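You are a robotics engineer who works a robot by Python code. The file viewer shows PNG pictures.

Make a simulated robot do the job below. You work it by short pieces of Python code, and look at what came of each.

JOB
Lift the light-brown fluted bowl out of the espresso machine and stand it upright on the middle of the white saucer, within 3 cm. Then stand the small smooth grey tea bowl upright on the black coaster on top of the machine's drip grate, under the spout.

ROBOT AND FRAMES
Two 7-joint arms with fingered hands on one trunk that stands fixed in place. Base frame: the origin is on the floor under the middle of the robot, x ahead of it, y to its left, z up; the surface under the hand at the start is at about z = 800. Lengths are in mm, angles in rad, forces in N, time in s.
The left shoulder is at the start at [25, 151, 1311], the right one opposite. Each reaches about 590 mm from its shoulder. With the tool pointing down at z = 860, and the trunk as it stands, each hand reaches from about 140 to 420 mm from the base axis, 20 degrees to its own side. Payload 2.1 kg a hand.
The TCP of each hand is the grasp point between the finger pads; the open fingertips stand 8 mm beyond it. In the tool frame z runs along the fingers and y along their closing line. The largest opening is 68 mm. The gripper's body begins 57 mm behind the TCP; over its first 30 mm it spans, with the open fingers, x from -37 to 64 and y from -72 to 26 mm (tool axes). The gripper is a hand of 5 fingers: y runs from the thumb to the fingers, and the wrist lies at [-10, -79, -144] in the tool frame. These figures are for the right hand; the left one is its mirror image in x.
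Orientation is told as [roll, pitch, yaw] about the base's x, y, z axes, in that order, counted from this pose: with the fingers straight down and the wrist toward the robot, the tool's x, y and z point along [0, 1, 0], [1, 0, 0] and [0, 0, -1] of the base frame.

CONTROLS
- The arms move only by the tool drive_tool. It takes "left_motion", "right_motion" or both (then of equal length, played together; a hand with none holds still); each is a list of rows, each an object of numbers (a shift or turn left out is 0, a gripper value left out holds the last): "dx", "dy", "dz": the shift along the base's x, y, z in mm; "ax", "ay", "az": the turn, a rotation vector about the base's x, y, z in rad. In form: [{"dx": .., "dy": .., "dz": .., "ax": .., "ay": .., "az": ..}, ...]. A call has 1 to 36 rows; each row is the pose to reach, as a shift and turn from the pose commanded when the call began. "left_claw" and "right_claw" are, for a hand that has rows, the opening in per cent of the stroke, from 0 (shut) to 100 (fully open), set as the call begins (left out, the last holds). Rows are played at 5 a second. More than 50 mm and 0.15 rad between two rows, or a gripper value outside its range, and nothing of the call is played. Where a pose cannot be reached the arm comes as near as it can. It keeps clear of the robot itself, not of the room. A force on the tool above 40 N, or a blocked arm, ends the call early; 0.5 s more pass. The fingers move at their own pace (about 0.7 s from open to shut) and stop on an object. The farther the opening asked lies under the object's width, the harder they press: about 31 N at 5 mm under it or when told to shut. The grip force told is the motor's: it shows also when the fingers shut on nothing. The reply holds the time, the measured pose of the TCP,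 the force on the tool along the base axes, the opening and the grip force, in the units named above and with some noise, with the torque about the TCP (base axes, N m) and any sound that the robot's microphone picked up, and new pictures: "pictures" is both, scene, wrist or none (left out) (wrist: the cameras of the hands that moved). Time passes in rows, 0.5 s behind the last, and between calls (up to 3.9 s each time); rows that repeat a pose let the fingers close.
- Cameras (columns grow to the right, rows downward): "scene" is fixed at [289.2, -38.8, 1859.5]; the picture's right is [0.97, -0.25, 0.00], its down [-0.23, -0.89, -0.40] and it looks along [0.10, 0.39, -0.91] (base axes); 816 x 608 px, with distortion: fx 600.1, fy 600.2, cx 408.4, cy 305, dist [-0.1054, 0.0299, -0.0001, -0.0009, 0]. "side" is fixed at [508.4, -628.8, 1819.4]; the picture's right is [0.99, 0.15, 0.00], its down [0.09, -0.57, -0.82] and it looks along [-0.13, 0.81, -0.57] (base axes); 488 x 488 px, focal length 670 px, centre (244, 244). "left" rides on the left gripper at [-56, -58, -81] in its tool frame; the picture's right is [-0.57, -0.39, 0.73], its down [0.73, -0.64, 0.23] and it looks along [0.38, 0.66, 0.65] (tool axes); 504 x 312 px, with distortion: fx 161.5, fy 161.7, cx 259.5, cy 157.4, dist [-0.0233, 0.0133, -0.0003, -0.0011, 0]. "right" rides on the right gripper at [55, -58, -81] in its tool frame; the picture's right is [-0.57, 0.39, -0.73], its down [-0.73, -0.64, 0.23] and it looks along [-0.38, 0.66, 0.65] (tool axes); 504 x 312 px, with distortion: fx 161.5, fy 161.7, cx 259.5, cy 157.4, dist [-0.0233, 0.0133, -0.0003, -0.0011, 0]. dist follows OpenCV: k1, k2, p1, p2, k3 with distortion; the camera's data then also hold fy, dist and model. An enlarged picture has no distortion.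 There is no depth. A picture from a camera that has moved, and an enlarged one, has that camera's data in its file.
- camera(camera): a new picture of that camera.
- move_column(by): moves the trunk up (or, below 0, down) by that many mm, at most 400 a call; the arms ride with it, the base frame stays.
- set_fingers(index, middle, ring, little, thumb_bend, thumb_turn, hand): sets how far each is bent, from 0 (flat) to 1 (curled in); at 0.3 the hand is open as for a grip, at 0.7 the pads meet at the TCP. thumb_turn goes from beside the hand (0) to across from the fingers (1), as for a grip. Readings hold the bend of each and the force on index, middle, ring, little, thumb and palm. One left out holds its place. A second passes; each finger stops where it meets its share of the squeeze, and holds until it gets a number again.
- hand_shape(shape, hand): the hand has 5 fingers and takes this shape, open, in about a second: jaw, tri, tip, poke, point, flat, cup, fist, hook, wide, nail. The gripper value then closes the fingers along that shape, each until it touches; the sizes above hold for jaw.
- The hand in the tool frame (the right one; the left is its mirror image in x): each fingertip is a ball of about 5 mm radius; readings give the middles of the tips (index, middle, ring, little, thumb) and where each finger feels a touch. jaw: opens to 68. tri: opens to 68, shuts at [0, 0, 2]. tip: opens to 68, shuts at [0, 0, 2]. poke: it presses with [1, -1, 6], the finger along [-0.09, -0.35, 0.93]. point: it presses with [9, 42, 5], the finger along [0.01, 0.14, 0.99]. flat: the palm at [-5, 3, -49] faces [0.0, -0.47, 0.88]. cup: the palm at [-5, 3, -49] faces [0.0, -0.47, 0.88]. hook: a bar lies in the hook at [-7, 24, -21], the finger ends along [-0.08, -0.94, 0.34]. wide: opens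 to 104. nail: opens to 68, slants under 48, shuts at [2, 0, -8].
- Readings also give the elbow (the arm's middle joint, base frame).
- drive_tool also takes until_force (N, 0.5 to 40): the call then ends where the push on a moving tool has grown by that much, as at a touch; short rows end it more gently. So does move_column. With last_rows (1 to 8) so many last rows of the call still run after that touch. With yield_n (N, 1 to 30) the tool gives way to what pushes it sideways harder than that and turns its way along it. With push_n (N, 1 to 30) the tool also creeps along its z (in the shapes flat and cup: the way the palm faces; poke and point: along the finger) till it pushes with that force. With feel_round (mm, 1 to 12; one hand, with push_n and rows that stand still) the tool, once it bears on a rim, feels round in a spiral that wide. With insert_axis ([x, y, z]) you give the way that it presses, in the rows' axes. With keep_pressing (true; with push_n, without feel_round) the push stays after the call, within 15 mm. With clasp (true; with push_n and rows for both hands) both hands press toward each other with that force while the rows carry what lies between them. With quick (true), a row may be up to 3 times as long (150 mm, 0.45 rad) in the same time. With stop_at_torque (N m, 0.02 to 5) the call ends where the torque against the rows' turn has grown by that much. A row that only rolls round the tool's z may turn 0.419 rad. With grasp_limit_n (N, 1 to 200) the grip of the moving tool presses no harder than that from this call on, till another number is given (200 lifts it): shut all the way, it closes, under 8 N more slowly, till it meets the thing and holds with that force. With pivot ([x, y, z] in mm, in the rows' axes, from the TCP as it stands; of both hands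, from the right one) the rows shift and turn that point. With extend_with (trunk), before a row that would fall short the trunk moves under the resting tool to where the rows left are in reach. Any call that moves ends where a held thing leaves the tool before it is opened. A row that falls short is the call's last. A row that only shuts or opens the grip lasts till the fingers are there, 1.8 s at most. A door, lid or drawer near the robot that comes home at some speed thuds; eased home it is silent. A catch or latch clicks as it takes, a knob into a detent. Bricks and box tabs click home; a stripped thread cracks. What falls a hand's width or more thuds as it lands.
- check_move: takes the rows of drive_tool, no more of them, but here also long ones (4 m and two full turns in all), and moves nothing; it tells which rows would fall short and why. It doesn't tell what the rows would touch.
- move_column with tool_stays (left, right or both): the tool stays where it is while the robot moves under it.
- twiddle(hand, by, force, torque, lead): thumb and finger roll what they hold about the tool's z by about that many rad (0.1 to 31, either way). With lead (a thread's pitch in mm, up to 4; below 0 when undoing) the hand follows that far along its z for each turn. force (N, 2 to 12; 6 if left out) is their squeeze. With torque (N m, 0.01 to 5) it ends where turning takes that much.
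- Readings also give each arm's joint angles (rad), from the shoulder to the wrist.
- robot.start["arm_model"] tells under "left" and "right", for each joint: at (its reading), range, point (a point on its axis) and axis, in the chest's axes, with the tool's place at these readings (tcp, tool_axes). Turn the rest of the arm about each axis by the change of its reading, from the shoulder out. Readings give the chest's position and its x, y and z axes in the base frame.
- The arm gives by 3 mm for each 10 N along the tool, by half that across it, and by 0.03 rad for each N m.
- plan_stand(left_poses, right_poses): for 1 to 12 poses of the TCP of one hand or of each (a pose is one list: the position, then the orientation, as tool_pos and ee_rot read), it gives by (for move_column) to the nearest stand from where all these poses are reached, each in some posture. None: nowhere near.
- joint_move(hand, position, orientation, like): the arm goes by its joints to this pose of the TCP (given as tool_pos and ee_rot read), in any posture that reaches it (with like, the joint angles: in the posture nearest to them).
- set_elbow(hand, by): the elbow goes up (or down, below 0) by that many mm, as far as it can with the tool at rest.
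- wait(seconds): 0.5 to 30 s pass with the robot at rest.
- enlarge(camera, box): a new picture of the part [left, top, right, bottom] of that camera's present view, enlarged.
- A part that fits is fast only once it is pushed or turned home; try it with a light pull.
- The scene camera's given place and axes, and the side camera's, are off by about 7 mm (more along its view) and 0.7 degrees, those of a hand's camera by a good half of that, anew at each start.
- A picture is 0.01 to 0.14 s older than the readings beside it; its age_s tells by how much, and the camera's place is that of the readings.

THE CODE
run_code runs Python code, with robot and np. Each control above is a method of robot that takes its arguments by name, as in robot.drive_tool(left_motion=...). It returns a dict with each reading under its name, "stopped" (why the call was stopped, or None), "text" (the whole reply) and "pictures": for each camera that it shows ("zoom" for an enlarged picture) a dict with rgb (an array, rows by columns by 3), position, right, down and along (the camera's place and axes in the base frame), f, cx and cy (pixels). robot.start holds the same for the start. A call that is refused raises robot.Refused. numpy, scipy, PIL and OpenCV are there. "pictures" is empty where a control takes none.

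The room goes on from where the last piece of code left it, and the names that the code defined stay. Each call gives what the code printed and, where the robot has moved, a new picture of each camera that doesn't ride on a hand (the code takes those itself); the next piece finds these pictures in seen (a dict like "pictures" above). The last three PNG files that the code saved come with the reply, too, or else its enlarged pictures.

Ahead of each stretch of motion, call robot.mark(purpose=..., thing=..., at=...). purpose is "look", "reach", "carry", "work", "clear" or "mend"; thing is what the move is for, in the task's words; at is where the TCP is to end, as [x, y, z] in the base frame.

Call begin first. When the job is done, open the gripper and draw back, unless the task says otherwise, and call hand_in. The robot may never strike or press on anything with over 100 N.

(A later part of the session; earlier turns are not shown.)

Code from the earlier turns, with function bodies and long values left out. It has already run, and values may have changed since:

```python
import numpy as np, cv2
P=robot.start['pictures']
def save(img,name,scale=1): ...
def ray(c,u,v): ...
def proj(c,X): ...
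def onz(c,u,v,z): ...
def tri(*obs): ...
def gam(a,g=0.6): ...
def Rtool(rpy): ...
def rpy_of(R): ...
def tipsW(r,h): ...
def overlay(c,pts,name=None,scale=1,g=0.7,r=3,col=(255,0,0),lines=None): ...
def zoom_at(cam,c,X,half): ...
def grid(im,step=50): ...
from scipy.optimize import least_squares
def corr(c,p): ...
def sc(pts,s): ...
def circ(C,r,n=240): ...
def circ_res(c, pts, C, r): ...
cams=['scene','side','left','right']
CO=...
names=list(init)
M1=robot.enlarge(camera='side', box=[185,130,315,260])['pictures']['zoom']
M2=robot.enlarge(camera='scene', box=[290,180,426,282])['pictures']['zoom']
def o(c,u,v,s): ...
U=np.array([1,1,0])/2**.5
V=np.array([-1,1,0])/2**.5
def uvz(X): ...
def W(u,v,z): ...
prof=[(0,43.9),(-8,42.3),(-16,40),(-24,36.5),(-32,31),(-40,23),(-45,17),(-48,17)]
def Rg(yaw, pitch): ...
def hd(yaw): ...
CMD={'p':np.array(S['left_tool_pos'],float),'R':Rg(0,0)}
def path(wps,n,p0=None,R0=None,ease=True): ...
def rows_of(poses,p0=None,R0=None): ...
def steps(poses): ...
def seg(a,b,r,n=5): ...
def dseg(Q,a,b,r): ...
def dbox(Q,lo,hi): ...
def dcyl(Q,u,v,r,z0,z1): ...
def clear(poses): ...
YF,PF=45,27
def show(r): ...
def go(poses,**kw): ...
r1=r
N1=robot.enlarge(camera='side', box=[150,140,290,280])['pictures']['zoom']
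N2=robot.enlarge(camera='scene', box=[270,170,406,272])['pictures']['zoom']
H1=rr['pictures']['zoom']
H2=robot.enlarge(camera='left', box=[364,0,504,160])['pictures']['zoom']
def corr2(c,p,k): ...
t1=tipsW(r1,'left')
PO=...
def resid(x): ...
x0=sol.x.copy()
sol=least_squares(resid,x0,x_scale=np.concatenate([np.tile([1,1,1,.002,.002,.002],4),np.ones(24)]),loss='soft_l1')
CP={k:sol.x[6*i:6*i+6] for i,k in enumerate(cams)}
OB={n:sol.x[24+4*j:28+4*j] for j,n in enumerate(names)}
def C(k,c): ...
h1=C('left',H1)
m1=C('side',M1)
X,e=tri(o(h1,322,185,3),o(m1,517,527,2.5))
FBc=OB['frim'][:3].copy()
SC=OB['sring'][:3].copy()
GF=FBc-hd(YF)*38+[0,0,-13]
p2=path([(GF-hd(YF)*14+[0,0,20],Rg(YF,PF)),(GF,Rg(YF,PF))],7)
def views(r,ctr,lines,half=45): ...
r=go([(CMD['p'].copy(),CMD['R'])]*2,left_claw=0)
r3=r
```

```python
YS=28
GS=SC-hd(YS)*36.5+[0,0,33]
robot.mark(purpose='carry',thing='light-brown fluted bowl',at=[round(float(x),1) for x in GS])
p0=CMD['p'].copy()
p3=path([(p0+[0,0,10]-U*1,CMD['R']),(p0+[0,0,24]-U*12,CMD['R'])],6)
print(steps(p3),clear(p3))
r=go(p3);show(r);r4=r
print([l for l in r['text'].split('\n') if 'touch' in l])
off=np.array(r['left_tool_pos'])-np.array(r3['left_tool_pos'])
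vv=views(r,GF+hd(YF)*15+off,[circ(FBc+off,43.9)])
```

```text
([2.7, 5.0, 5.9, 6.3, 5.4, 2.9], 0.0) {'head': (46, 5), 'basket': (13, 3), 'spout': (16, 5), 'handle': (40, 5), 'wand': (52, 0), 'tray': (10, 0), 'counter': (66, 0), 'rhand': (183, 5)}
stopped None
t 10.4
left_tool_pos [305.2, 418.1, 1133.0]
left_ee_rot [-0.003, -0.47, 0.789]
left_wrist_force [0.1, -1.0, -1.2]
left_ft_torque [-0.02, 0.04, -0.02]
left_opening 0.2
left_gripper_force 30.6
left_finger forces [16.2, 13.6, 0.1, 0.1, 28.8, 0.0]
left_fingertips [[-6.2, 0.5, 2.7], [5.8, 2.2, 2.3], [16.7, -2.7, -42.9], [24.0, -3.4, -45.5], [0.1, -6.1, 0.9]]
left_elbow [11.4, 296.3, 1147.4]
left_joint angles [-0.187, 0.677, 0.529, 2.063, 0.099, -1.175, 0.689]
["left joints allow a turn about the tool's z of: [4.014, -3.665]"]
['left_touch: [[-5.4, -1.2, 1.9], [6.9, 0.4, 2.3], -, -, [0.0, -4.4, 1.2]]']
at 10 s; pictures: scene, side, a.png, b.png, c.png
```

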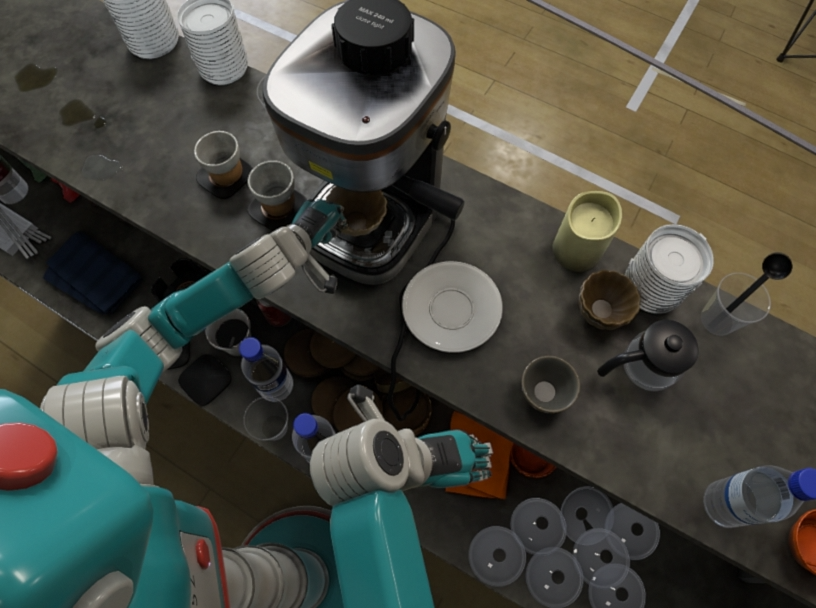

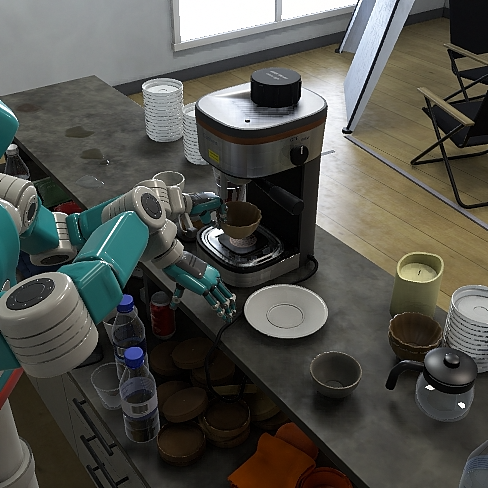

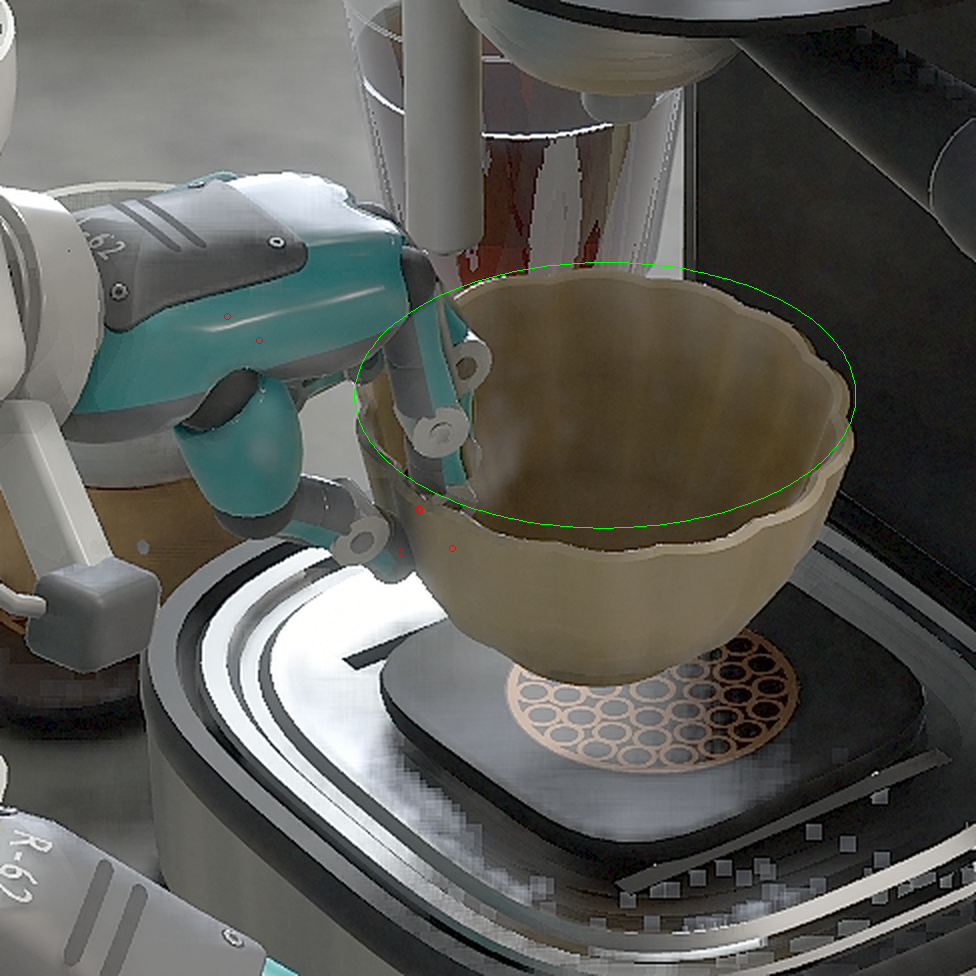

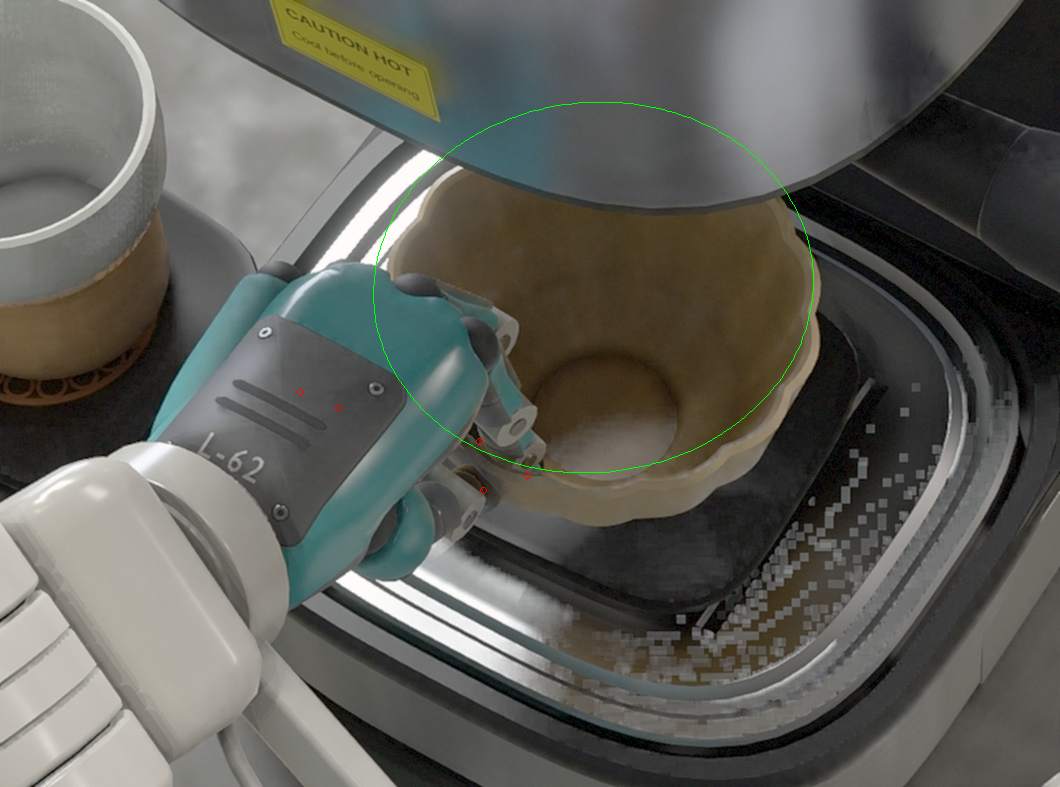

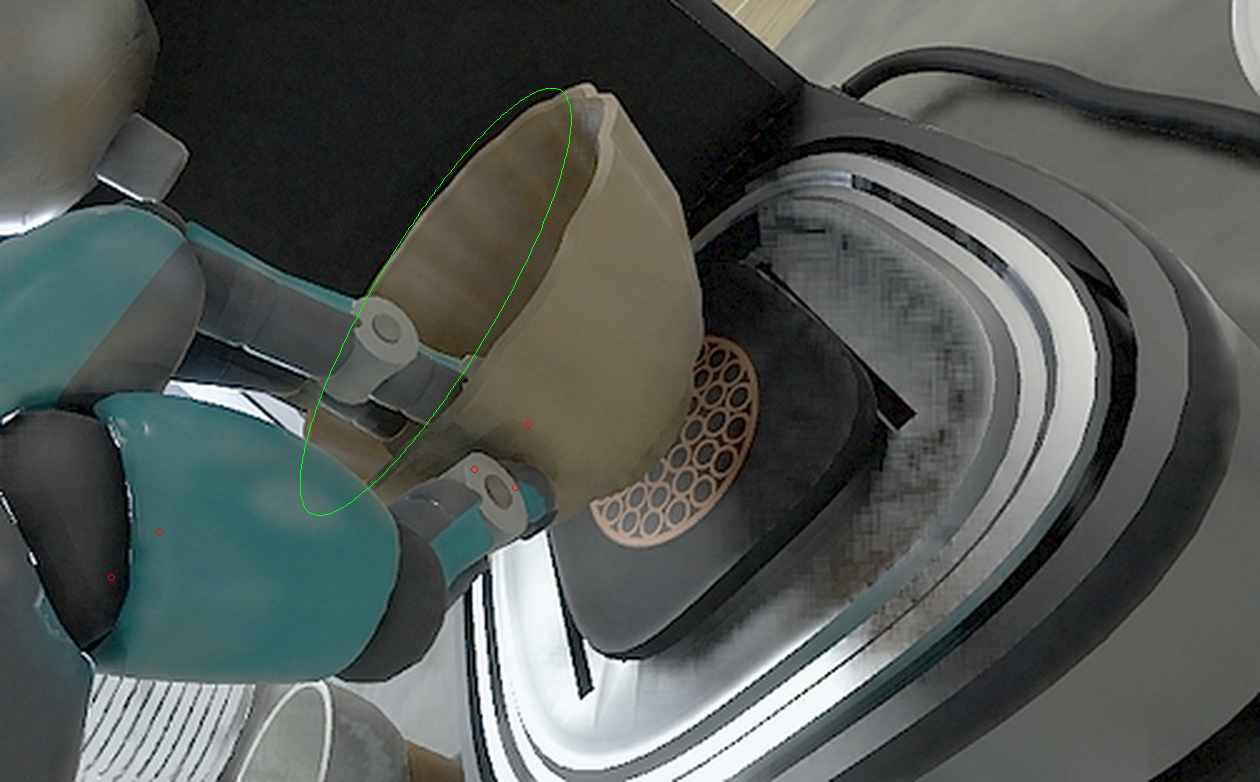

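```python
def lf(yaw): return hd(yaw+90)
GS=SC-hd(YS)*36+lf(YS)*3;GS[2]=1059
robot.mark(purpose='carry',thing='light-brown fluted bowl',at=[round(float(x),1) for x in GS])
print(uvz(GS),uvz(CMD['p']))
p4=path([(W(-82,-25,1138),Rg(43,28)),(W(-92,-95,1136),Rg(36,29)),(W(-74,-158,1108),Rg(29,29)),(GS+[0,0,13],Rg(YS,29))],14)
print(steps(p4),clear(p4))
for p,R in p4: print(uvz(p+R@(Rg(45,27).T@(U*36-V*3+[0,0,-36]))).round(),end=' ')
r=go(p4);show(r);r5=r
cb=np.array(r['left_tool_pos'])+hd(YS)*36-lf(YS)*3+[0,0,13]
vv=views(r,cb-[0,0,20],[circ(cb,43.9),circ(SC,34.3)],half=55)
```

```text
[[ -70.356 -167.477 1059.   ]] [[ -49.753   -0.567 1133.004]]
([7.1, 11.7, 14.3, 14.0, 18.7, 22.5, 22.5, 22.6, 23.9, 19.5, 13.4, 13.9, 11.7, 7.2], 0.0420181815105241) {'head': (45, 1), 'basket': (18, 0), 'spout': (20, 0), 'handle': (41, 0), 'wand': (62, 0), 'tray': (32, 0), 'counter': (25, 13), 'rhand': (102, 8)}
[[ -20.   -7. 1098.]] [[ -30.  -13. 1100.]] [[ -41.  -22. 1102.]] [[ -47.  -35. 1103.]] [[ -51.  -54. 1103.]] [[ -54.  -78. 1102.]] [[ -56. -102. 1101.]] [[ -53. -126. 1098.]] [[ -47. -149. 1090.]] [[ -41. -165. 1079.]] [[ -38. -174. 1069.]] [[ -37. -178. 1056.]] [[ -36. -181. 1044.]] [[ -36. -181. 1037.]] stopped None
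t 13.7
left_tool_pos [408.7, 283.2, 1071.8]
left_ee_rot [-0.004, -0.503, 0.492]
left_wrist_force [0.8, -0.2, -0.3]
left_ft_torque [-0.01, 0.01, -0.03]
left_opening 0.2
left_gripper_force 31.0
left_finger forces [0.0, 0.0, 0.1, 0.1, 0.1, 0.1]
left_fingertips [[-1.8, -13.5, -5.4], [7.7, -17.4, -9.7], [16.9, -2.8, -42.2], [24.4, -4.2, -47.3], [-12.9, 21.4, -14.0]]
left_elbow [78.7, 244.2, 1124.6]
left_joint angles [0.166, 0.461, -0.066, 1.794, -0.251, -0.969, 0.782]
["left joints allow a turn about the tool's z of: [1.047, -3.142]"]
at 14 s; pictures: scene, side, a.png, b.png, c.png
```

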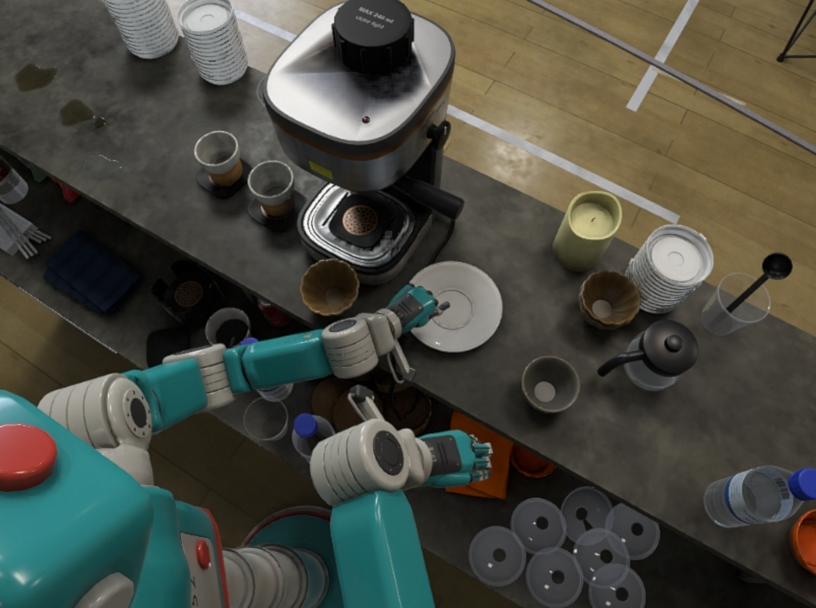

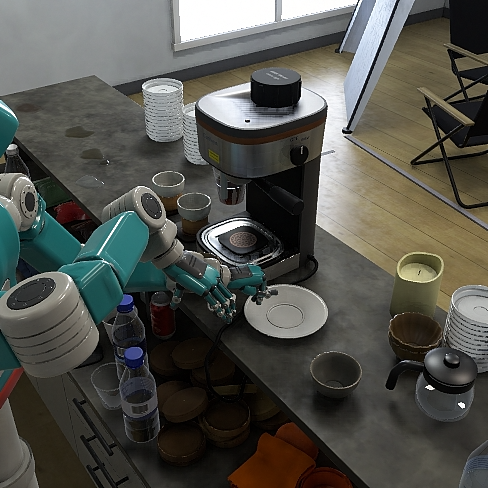

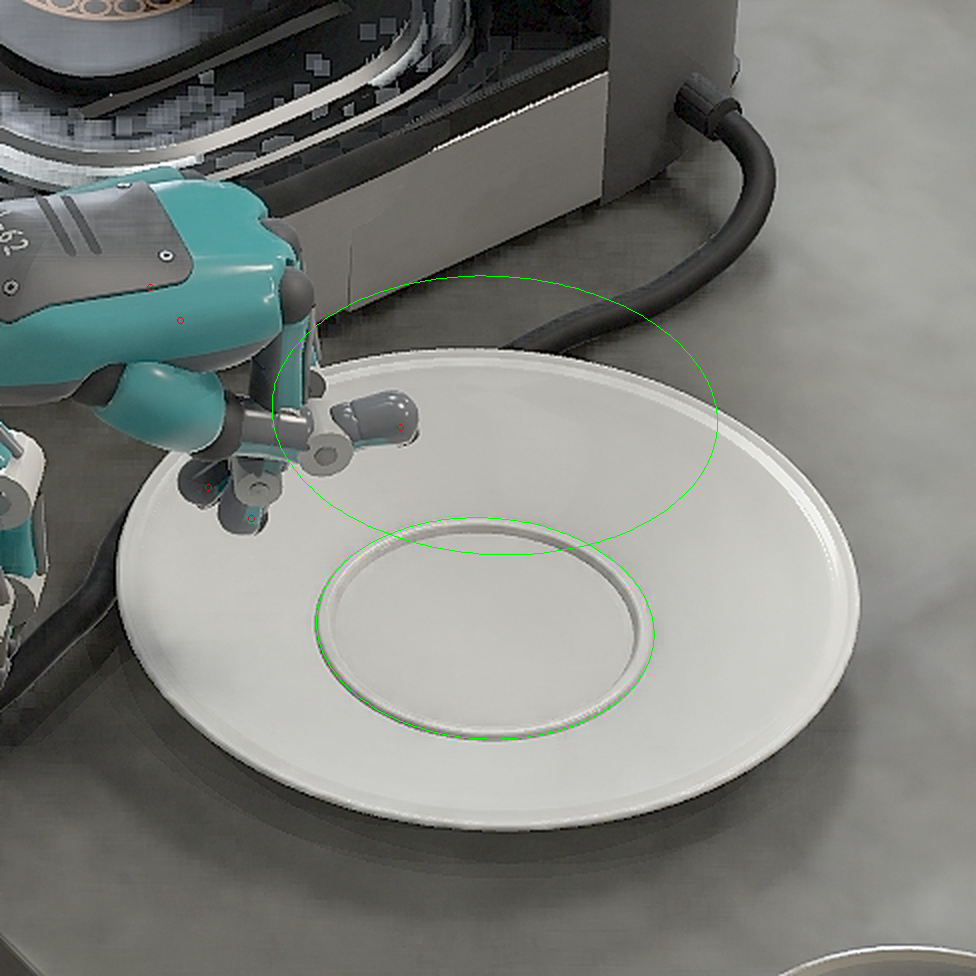

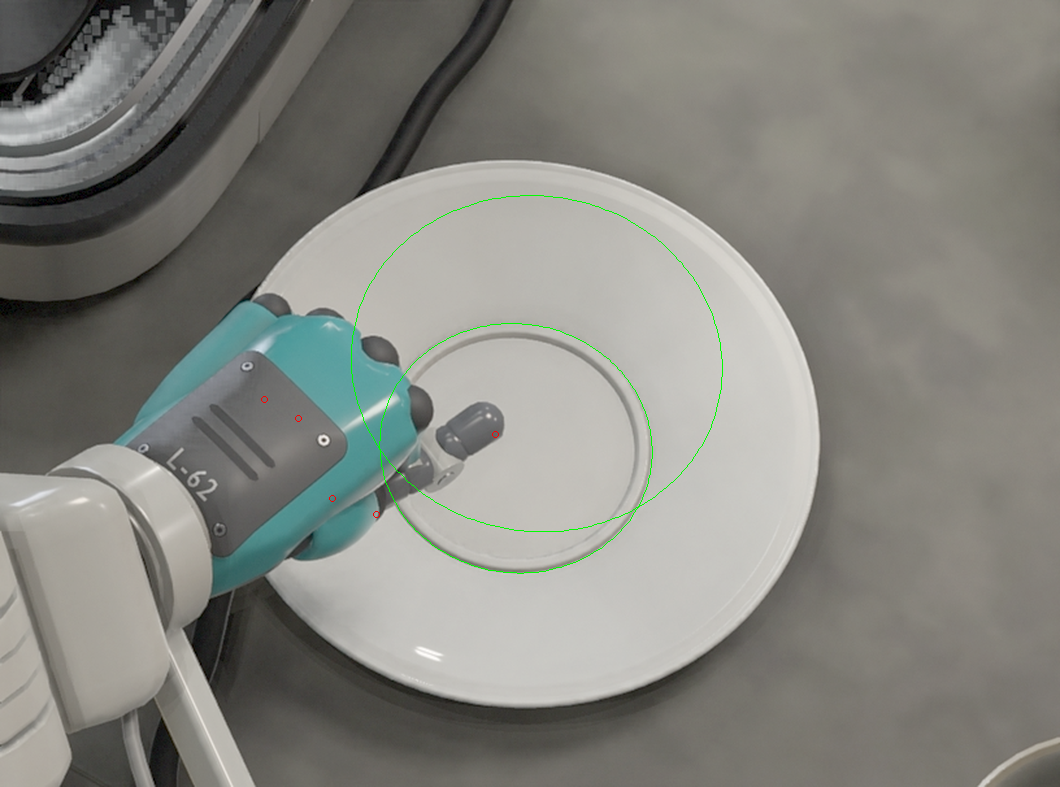

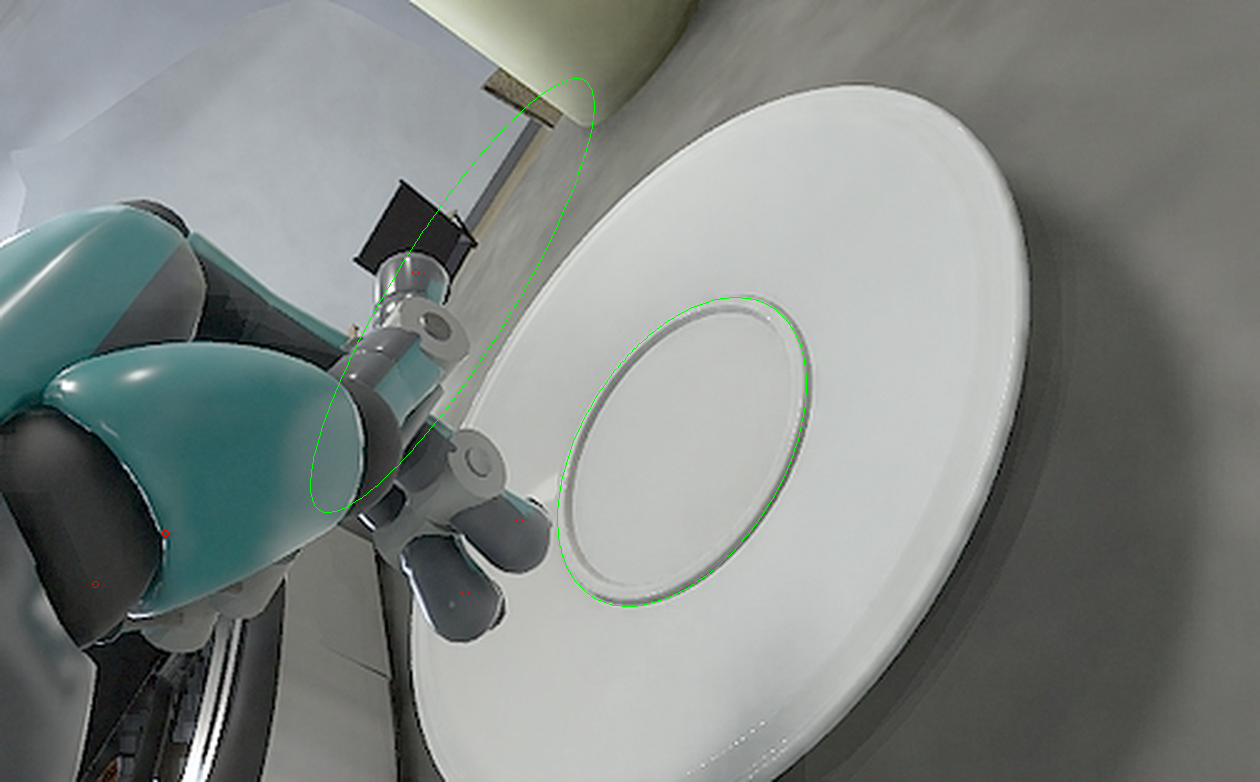

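```python
print(r5['text'])
E1=C('scene',robot.enlarge(camera='scene', box=[262,225,398,327])['pictures']['zoom'])
E2=C('side',robot.enlarge(camera='side', box=[140,205,300,365])['pictures']['zoom'])
E3=C('scene',robot.enlarge(camera='scene', box=[180,120,520,374])['pictures']['zoom'])
wl=robot.camera(camera='left')['pictures']['left'];wr=robot.camera(camera='right')['pictures']['right']
overlay(E1,None,'a.png',scale=1.5,g=0.6)
overlay(E2,None,'b.png',scale=2,g=0.6)
save(gam(np.concatenate([wl['rgb'],wr['rgb']],0),0.7),'c.png',2)
```

```text
t: 13.7
left_tool_pos: [408.7, 283.2, 1071.8]
left_ee_rot: [-0.004, -0.503, 0.492]
left_wrist_force: [0.8, -0.2, -0.3]
left_ft_torque: [-0.01, 0.01, -0.03]
left_opening: 0.2
left_gripper_force: 31.0
left_shape: tri
left_bend: [0.79, 0.82, 1.0, 1.0, 0.95, 0.95]
left_finger forces: [0.0, 0.0, 0.1, 0.1, 0.1, 0.1]
left_fingertips: [[-1.8, -13.5, -5.4], [7.7, -17.4, -9.7], [16.9, -2.8, -42.2], [24.4, -4.2, -47.3], [-12.9, 21.4, -14.0]]
left_joint angles: [0.166, 0.461, -0.066, 1.794, -0.251, -0.969, 0.782]
left_elbow: [78.7, 244.2, 1124.6]
right_tool_pos: [347.1, 56.3, 1233.9]
right_ee_rot: [-0.002, 0.003, -0.001]
right_wrist_force: [-0.7, -0.7, 0.1]
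right_ft_torque: [0.02, 0.0, 0.02]
right_opening: 67.8
right_gripper_force: 0.0
right_shape: jaw
right_bend: [0.3, 0.3, 0.3, 0.3, 0.3, 0.97]
right_finger forces: [0.0, 0.0, 0.1, 0.0, 0.1, 0.1]
right_fingertips: [[3.8, 38.1, 1.4], [-6.7, 38.3, 2.8], [-18.5, 38.6, 0.1], [-26.6, 37.3, -11.9], [-0.6, -39.3, 0.7]]
right_joint angles: [1.888, 0.141, -1.59, 1.698, -1.923, 1.548, -1.58]
right_elbow: [232.7, -158.5, 1374.8]
left joints allow a turn about the tool's z of: [1.047, -3.142]
trunk travel left (down, up): [-550.0, 354.0]
chest position: [10.9, 1.1, 1310.7]
chest axes: [[0.9997, -0.0001, -0.0257], [0.0, 1.0, -0.0014], [0.0257, 0.0014, 0.9997]]
at 15 s; pictures: a.png, b.png, c.png
```

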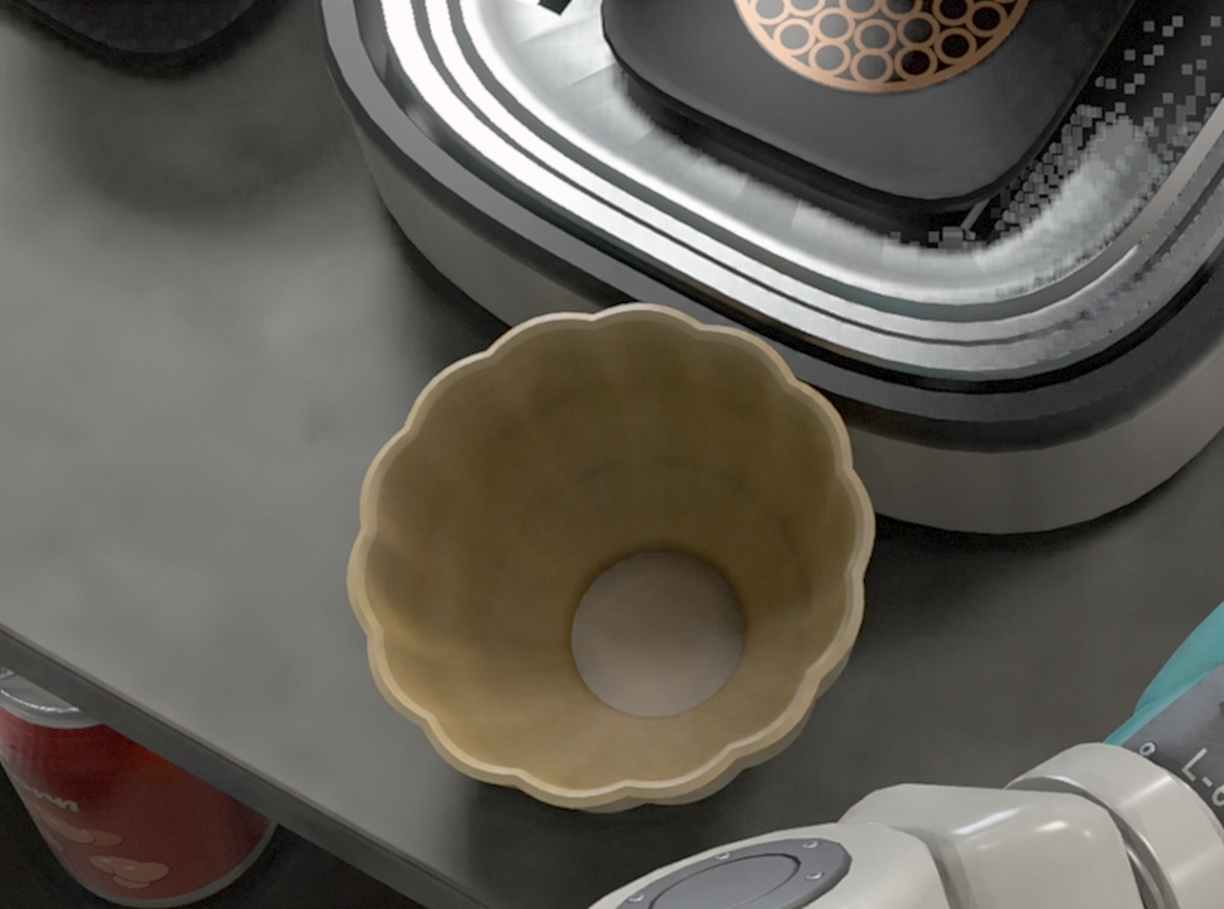

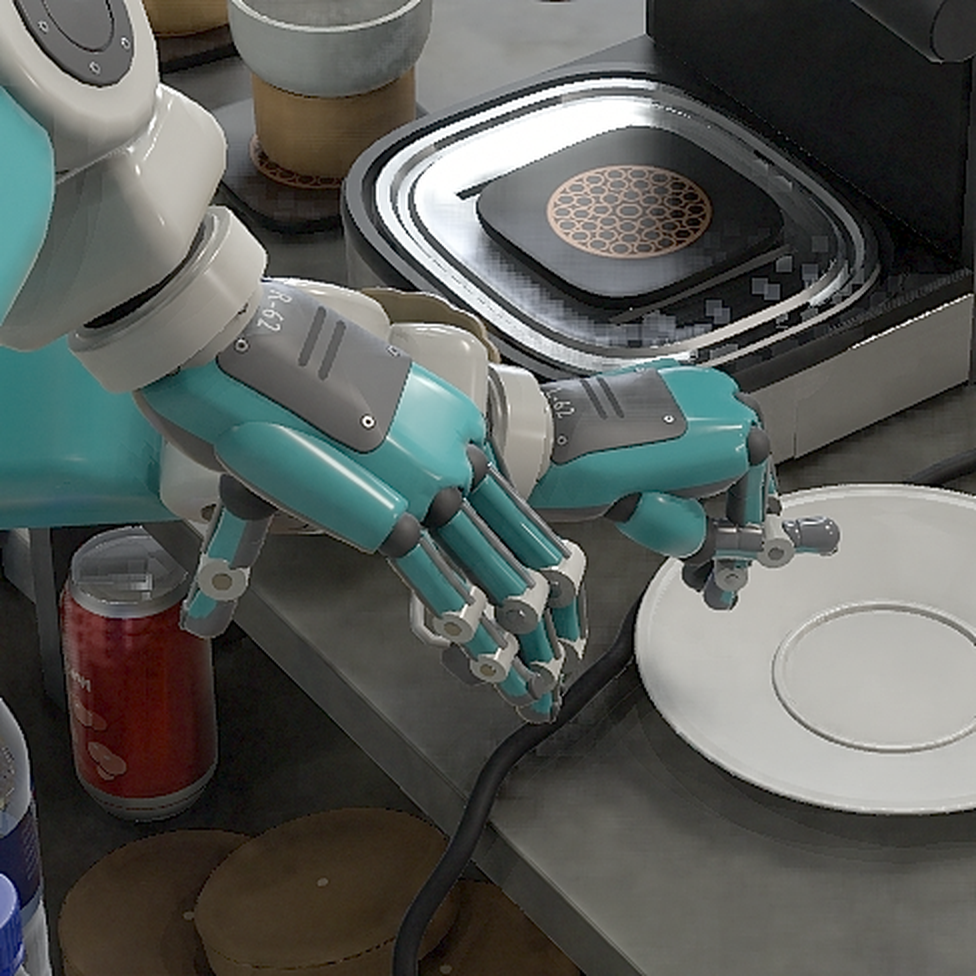

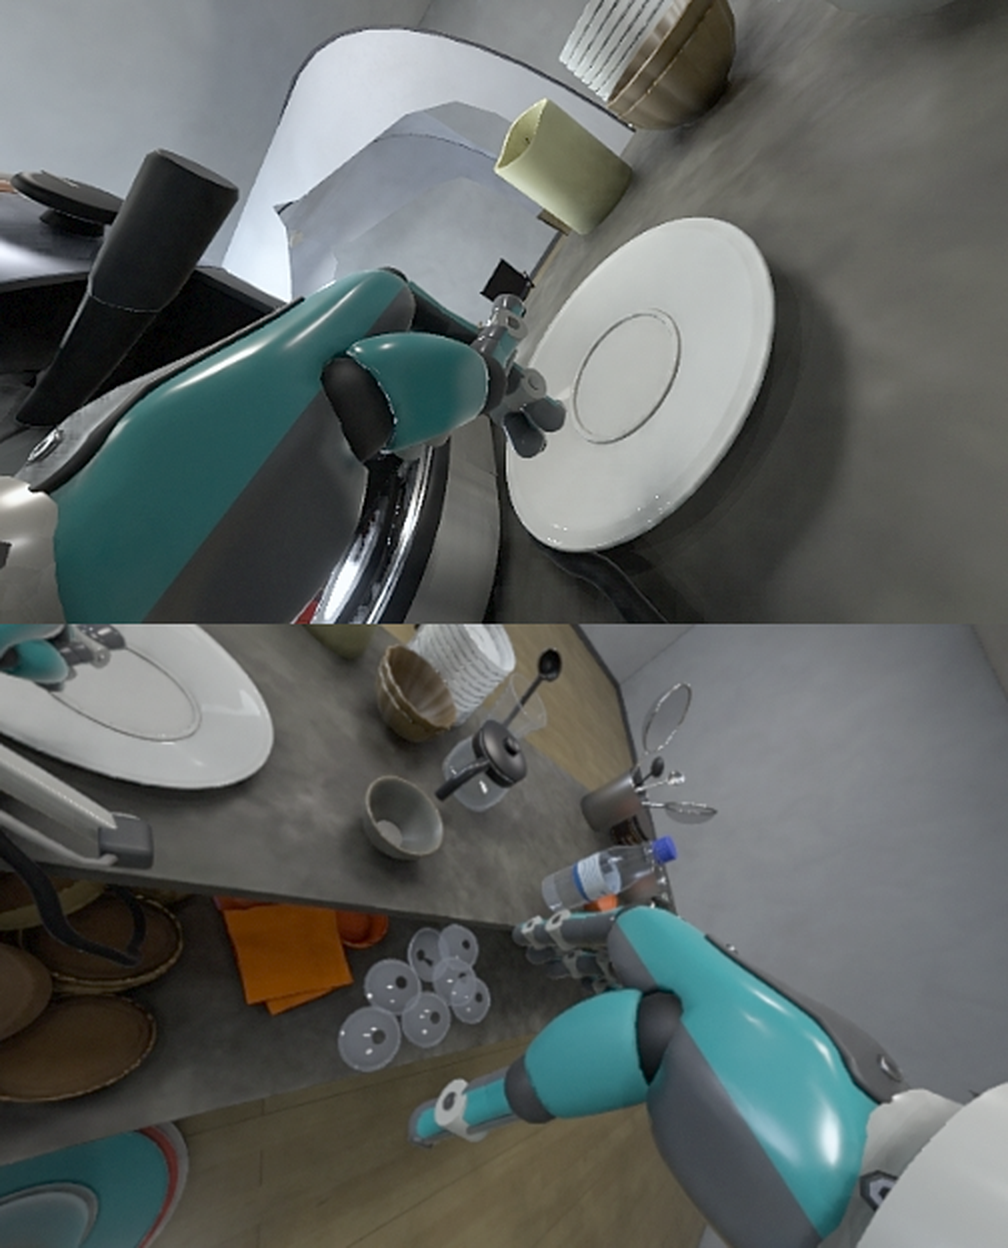

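```python
def rimpts_fit(c,pts,s,r):
    pts=sc(pts,s)
    def f(p):
        q=np.array([onz(c,u,v,p[2]) for u,v in pts]);return np.linalg.norm(q[:,:2]-p[:2],axis=1)-r
    z=least_squares(f,[280,350,1065]);return z.x,z.fun.round(1)
lob=[(347,578),(372,462),(440,371),(545,314),(645,303),(750,333),(835,405),(875,520),(857,625),(785,725),(690,785),(580,808),(465,775),(378,685)]
print(rimpts_fit(E1,lob,1.5,43.9))
print(rimpts_fit(E1,[(571,635),(657,550),(745,632),(658,717)],1.5,15.27))
print(onz(*o(E1,658,633,1.5),1022),onz(*o(E1,611,556,1.5),1066))
e=robot.enlarge(camera='scene', box=[262,225,398,327]);E1b=C('scene',e['pictures']['zoom'])
print(np.abs(E1b['rgb'].astype(int)-E1['rgb']).mean())
overlay(E1b,None,'a.png',scale=1.5,g=0.6)
```

```text
(array([ 270.639,  354.428, 1086.65 ]), array([-1.4, -1.3, -0.1,  0.9,  1.1,  0.6,  0. , -1. , -1.2, -0.9,  0.4,  1.9,  1.2, -0.6]))
(array([ 274.365,  360.421, 1039.364]), array([-0.5,  0.4, -0.5,  0.4]))
[ 274.12  368.77 1022.  ] [ 270.055  363.326 1066.   ]
0.7992043076856705
at 15 s; pictures: a.png
```

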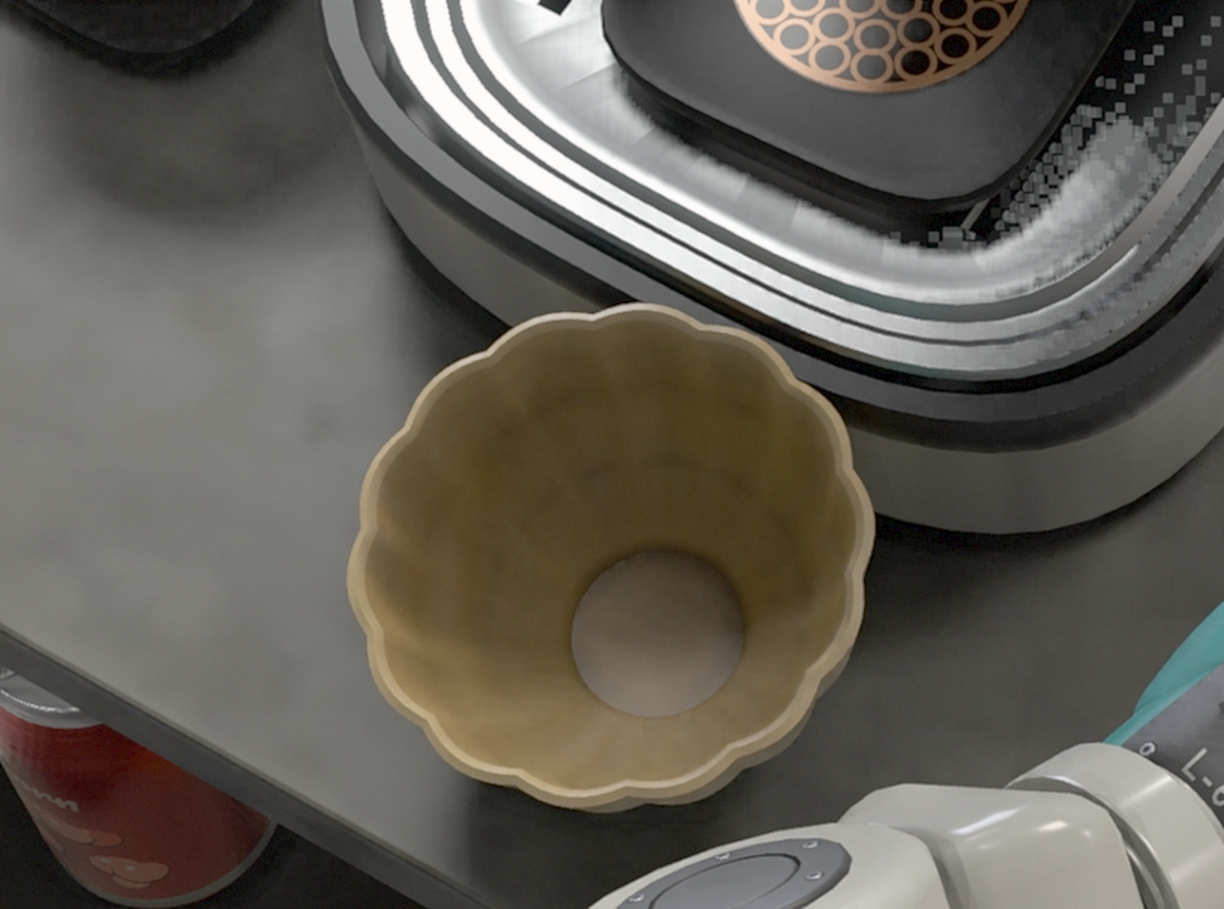

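```python
E4=C('side',robot.enlarge(camera='side', box=[175,220,256,301])['pictures']['zoom'])
def circ3(Cn,n,r,N=240):
    n=np.array(n,float)/np.linalg.norm(n);a=np.cross([0,1,0],n);a/=np.linalg.norm(a);b=np.cross(n,a)
    t=np.linspace(0,2*np.pi,N+1);return np.array(Cn)+r*(np.outer(np.cos(t),a)+np.outer(np.sin(t),b))
def curve_res(c,pts,X):
    out=[];uv=proj(c,X);depth=(X.mean(0)-c['position'])@c['along']
    for p in pts:
        a=uv[:-1];b=uv[1:];t=np.clip(((p-a)*(b-a)).sum(1)/((b-a)**2).sum(1),0,1)
        q=a+(b-a)*t[:,None];dd=np.linalg.norm(q-p,axis=1);i=dd.argmin()
        e=(b-a)[i];out.append(np.sign(e[0]*(p-q[i])[1]-e[1]*(p-q[i])[0])*dd[i]*depth/c['f'])
    return np.array(out)
def fitbowl(rims,bots,x0,R=43.9,rb=15.27,H=43.9):
    def f(p):
        n=np.array([p[3],p[4],1]);n/=np.linalg.norm(n)
        return np.concatenate([curve_res(c,pts,circ3(p[:3],n,R)) for c,pts in rims]+[curve_res(c,pts,circ3(p[:3]-n*H,n,rb)) for c,pts in bots])
    z=least_squares(f,x0,x_scale=[1,1,1,.02,.02],loss='soft_l1');n=np.array([z.x[3],z.x[4],1]);n/=np.linalg.norm(n)
    return z.x[:3],n,z.fun.round(1)
bc,bn,res=fitbowl([(E1,sc(lob,1.5)),(E2,sc([(410,289),(455,305),(485,332),(499,355)],2))],[(E1,sc([(571,635),(657,550),(745,632),(658,717)],1.5))],[270,363,1066,-.1,-.1])
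print(bc,uvz(bc),bn,np.degrees(np.arccos(bn[2])),np.degrees(np.arctan2(bn[1],bn[0])),res)
ls=[circ3(bc+bn*dz,bn,r_) for dz,r_ in prof]
print('lowest',[round(l[:,2].min(),1) for l in ls])
overlay(E4,None,'a.png',scale=2,g=0.5,lines=ls[:1]);overlay(E1,None,'b.png',scale=1.5,g=0.6,lines=[ls[0],circ3(bc-bn*43.9,bn,15.27)])
for z in (1064,1068): print(uvz(np.array([onz(*o(E1,u,v,1.5),z) for u,v in[(400,160),(500,240),(600,298),(850,415),(980,450)]])).round(1).tolist())
print(uvz(np.array([onz(*o(E1,u,v,1.5),1018) for u,v in[(420,255),(500,322),(900,522),(1020,533),(0,625),(460,890)]])).round(1).tolist())
```

```text
[ 269.929  363.486 1067.94 ] [[-114.175  -15.03  1067.94 ]] [-0.094 -0.096  0.991] 7.7183946907272984 -134.57363663452463 [ 0.  -0.   0.2  0.2  0.1  0.2  0.7  0.6  0.2 -0.5 -0.4  0.6  0.5 -0.1  0.5 -0.4 -1.1 -0.2 -0.1 -0.1  0.1  0.1]
lowest [np.float64(1062.0), np.float64(1054.3), np.float64(1046.7), np.float64(1039.3), np.float64(1032.1), np.float64(1025.2), np.float64(1021.1), np.float64(1018.1)]
[[-68.7, 58.5, 1064.0], [-73.0, 34.9, 1064.0], [-73.8, 14.0, 1064.0], [-71.2, -34.7, 1064.0], [-65.7, -57.1, 1064.0]]
[[-70.3, 56.7, 1068.0], [-74.6, 33.2, 1068.0], [-75.3, 12.3, 1068.0], [-72.7, -36.1, 1068.0], [-67.3, -58.3, 1068.0]]
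[[-64.9, 65.5, 1018.0], [-68.9, 45.4, 1018.0], [-66.5, -37.9, 1018.0], [-57.6, -57.3, 1018.0], [-163.0, 87.3, 1018.0], [-163.9, -10.2, 1018.0]]
at 15 s; pictures: a.png, b.png
```

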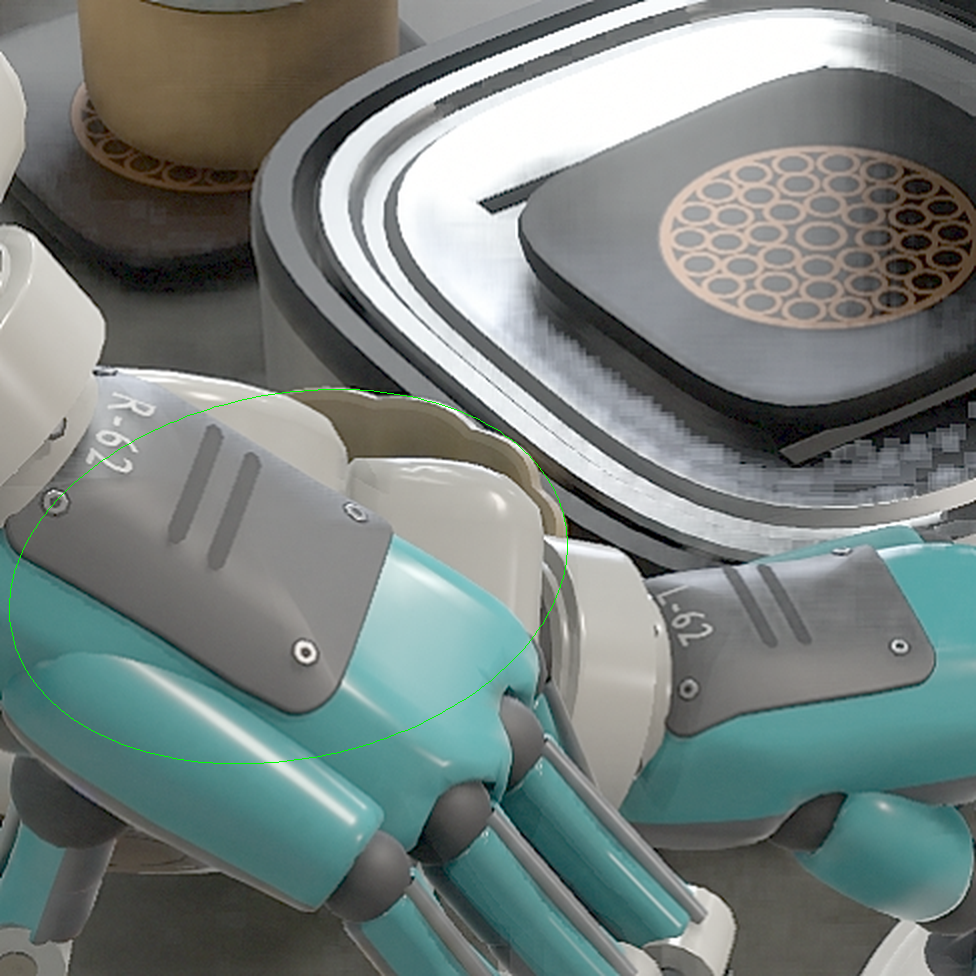

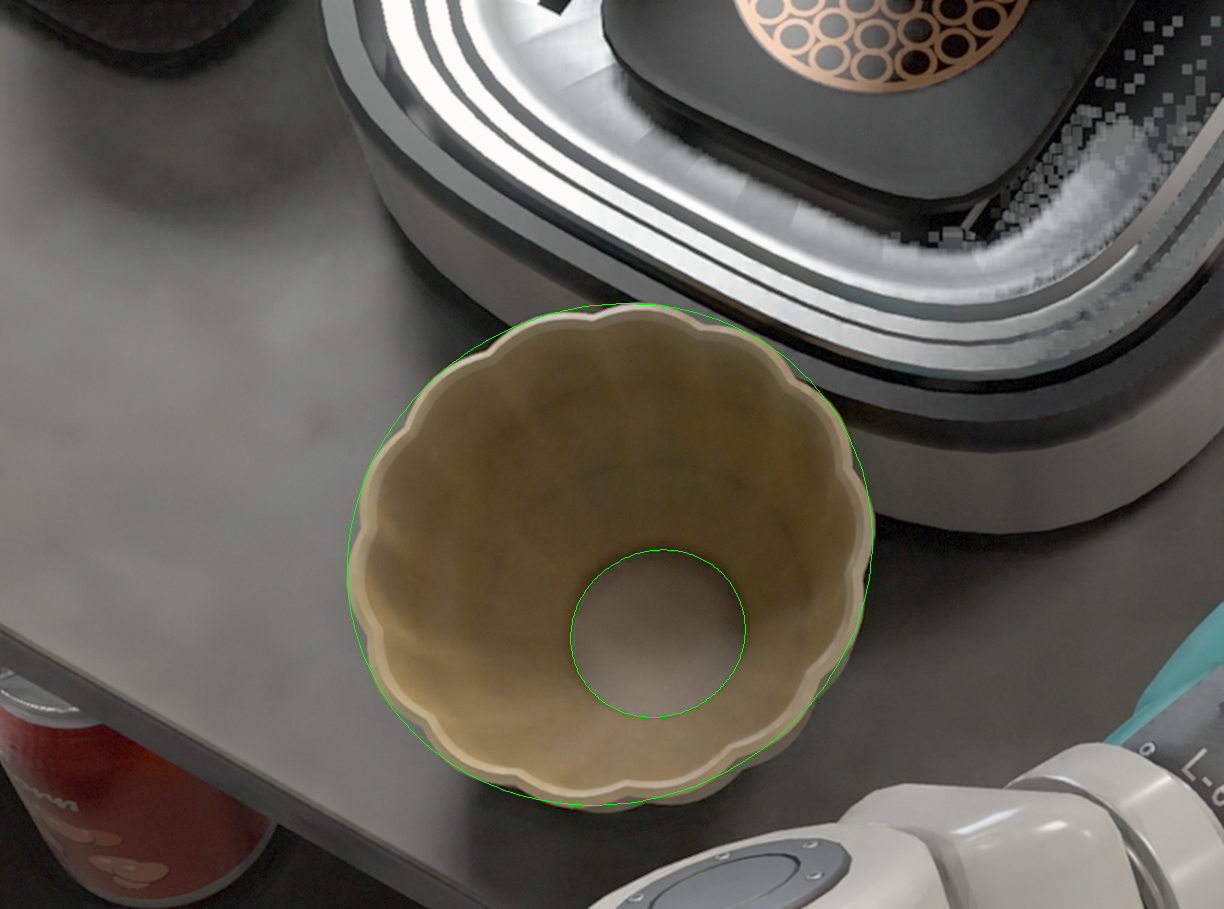

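```python
ctr=GF+hd(YF)*15
s3=C('side',zoom_at('side',C('side',P['side']),ctr,45));c3=C('scene',zoom_at('scene',C('scene',P['scene']),ctr,55))
print(proj(s3,tipsW(r3,'left')).round()*2)
R3=Rtool(r3['left_ee_rot']);p3_=np.array(r3['left_tool_pos'])
for n,p,q in[('iMCP',(424,283),(484,342)),('iPIP',(445,443),(521,425)),('iDIP',(455,515),(535,457)),('mPIP',(468,377),(512,337)),('tIP',(369,550),(474,515))]:
    X,e=tri(o(s3,*p,2),o(c3,*q,1.3));print(n,((X-p3_)@R3).round(1),e)
X,e=tri(o(C('side',N1),325,487,2),o(C('left',H1),307,547,3));print('ring joint',((X-np.array(r1['left_tool_pos']))@Rtool(r1['left_ee_rot'])).round(1),e)
sc0=C('scene',P['scene']);sd0=C('side',P['side'])
for a_,b_ in[((250,346),(126,299)),((305,423),(133,353)),((228,328),(110,378)),((271,180),(194,202)),((217,148),(168,180))]:
    X,e=tri((sc0,*a_),(sd0,*b_));print(X.round(),uvz(X).round(),e)
print(robot.start['arm_model']['left']['range'])
```

```text
[[454. 552.]
 [424. 512.]
 [264. 368.]
 [228. 332.]
 [402. 554.]]
iMCP [ -7.2  20.9 -52.4] [0.5, 0.5]
iPIP [-10.1   8.7 -22.9] [0.1, 0.1]
iDIP [-10.1   3.6  -7.9] [0.3, 0.3]
mPIP [  1.7  22.6 -18.6] [1.0, 1.0]
tIP [ -5.2 -12.  -11.2] [0.0, 0.0]
ring joint [ -4.   -4.5 -40.3] [1.6, 1.6]
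[ 131.  330. 1001.] [[-236.   59. 1001.]] [0.7, 0.7]
[189. 191. 999.] [[-293.  -79.  999.]] [1.3, 1.3]
[-26. 596. 494.] [[-159.  359.  494.]] [20.6, 20.6]
[ 219.  556. 1092.] [[ -14.  157. 1092.]] [0.0, 0.0]
[ 142.  643. 1090.] [[  -7.  274. 1090.]] [1.4, 1.4]
[[-1.15192, 2.96706], [-0.40143, 2.56563], [-2.56563, 2.56563], [0.03491, 2.51327], [-2.86234, 2.86234], [-2.00713, 2.00713], [-3.00197, 3.00197]]
at 15 s; pictures: 057_zoom.png, 058_zoom.png
```

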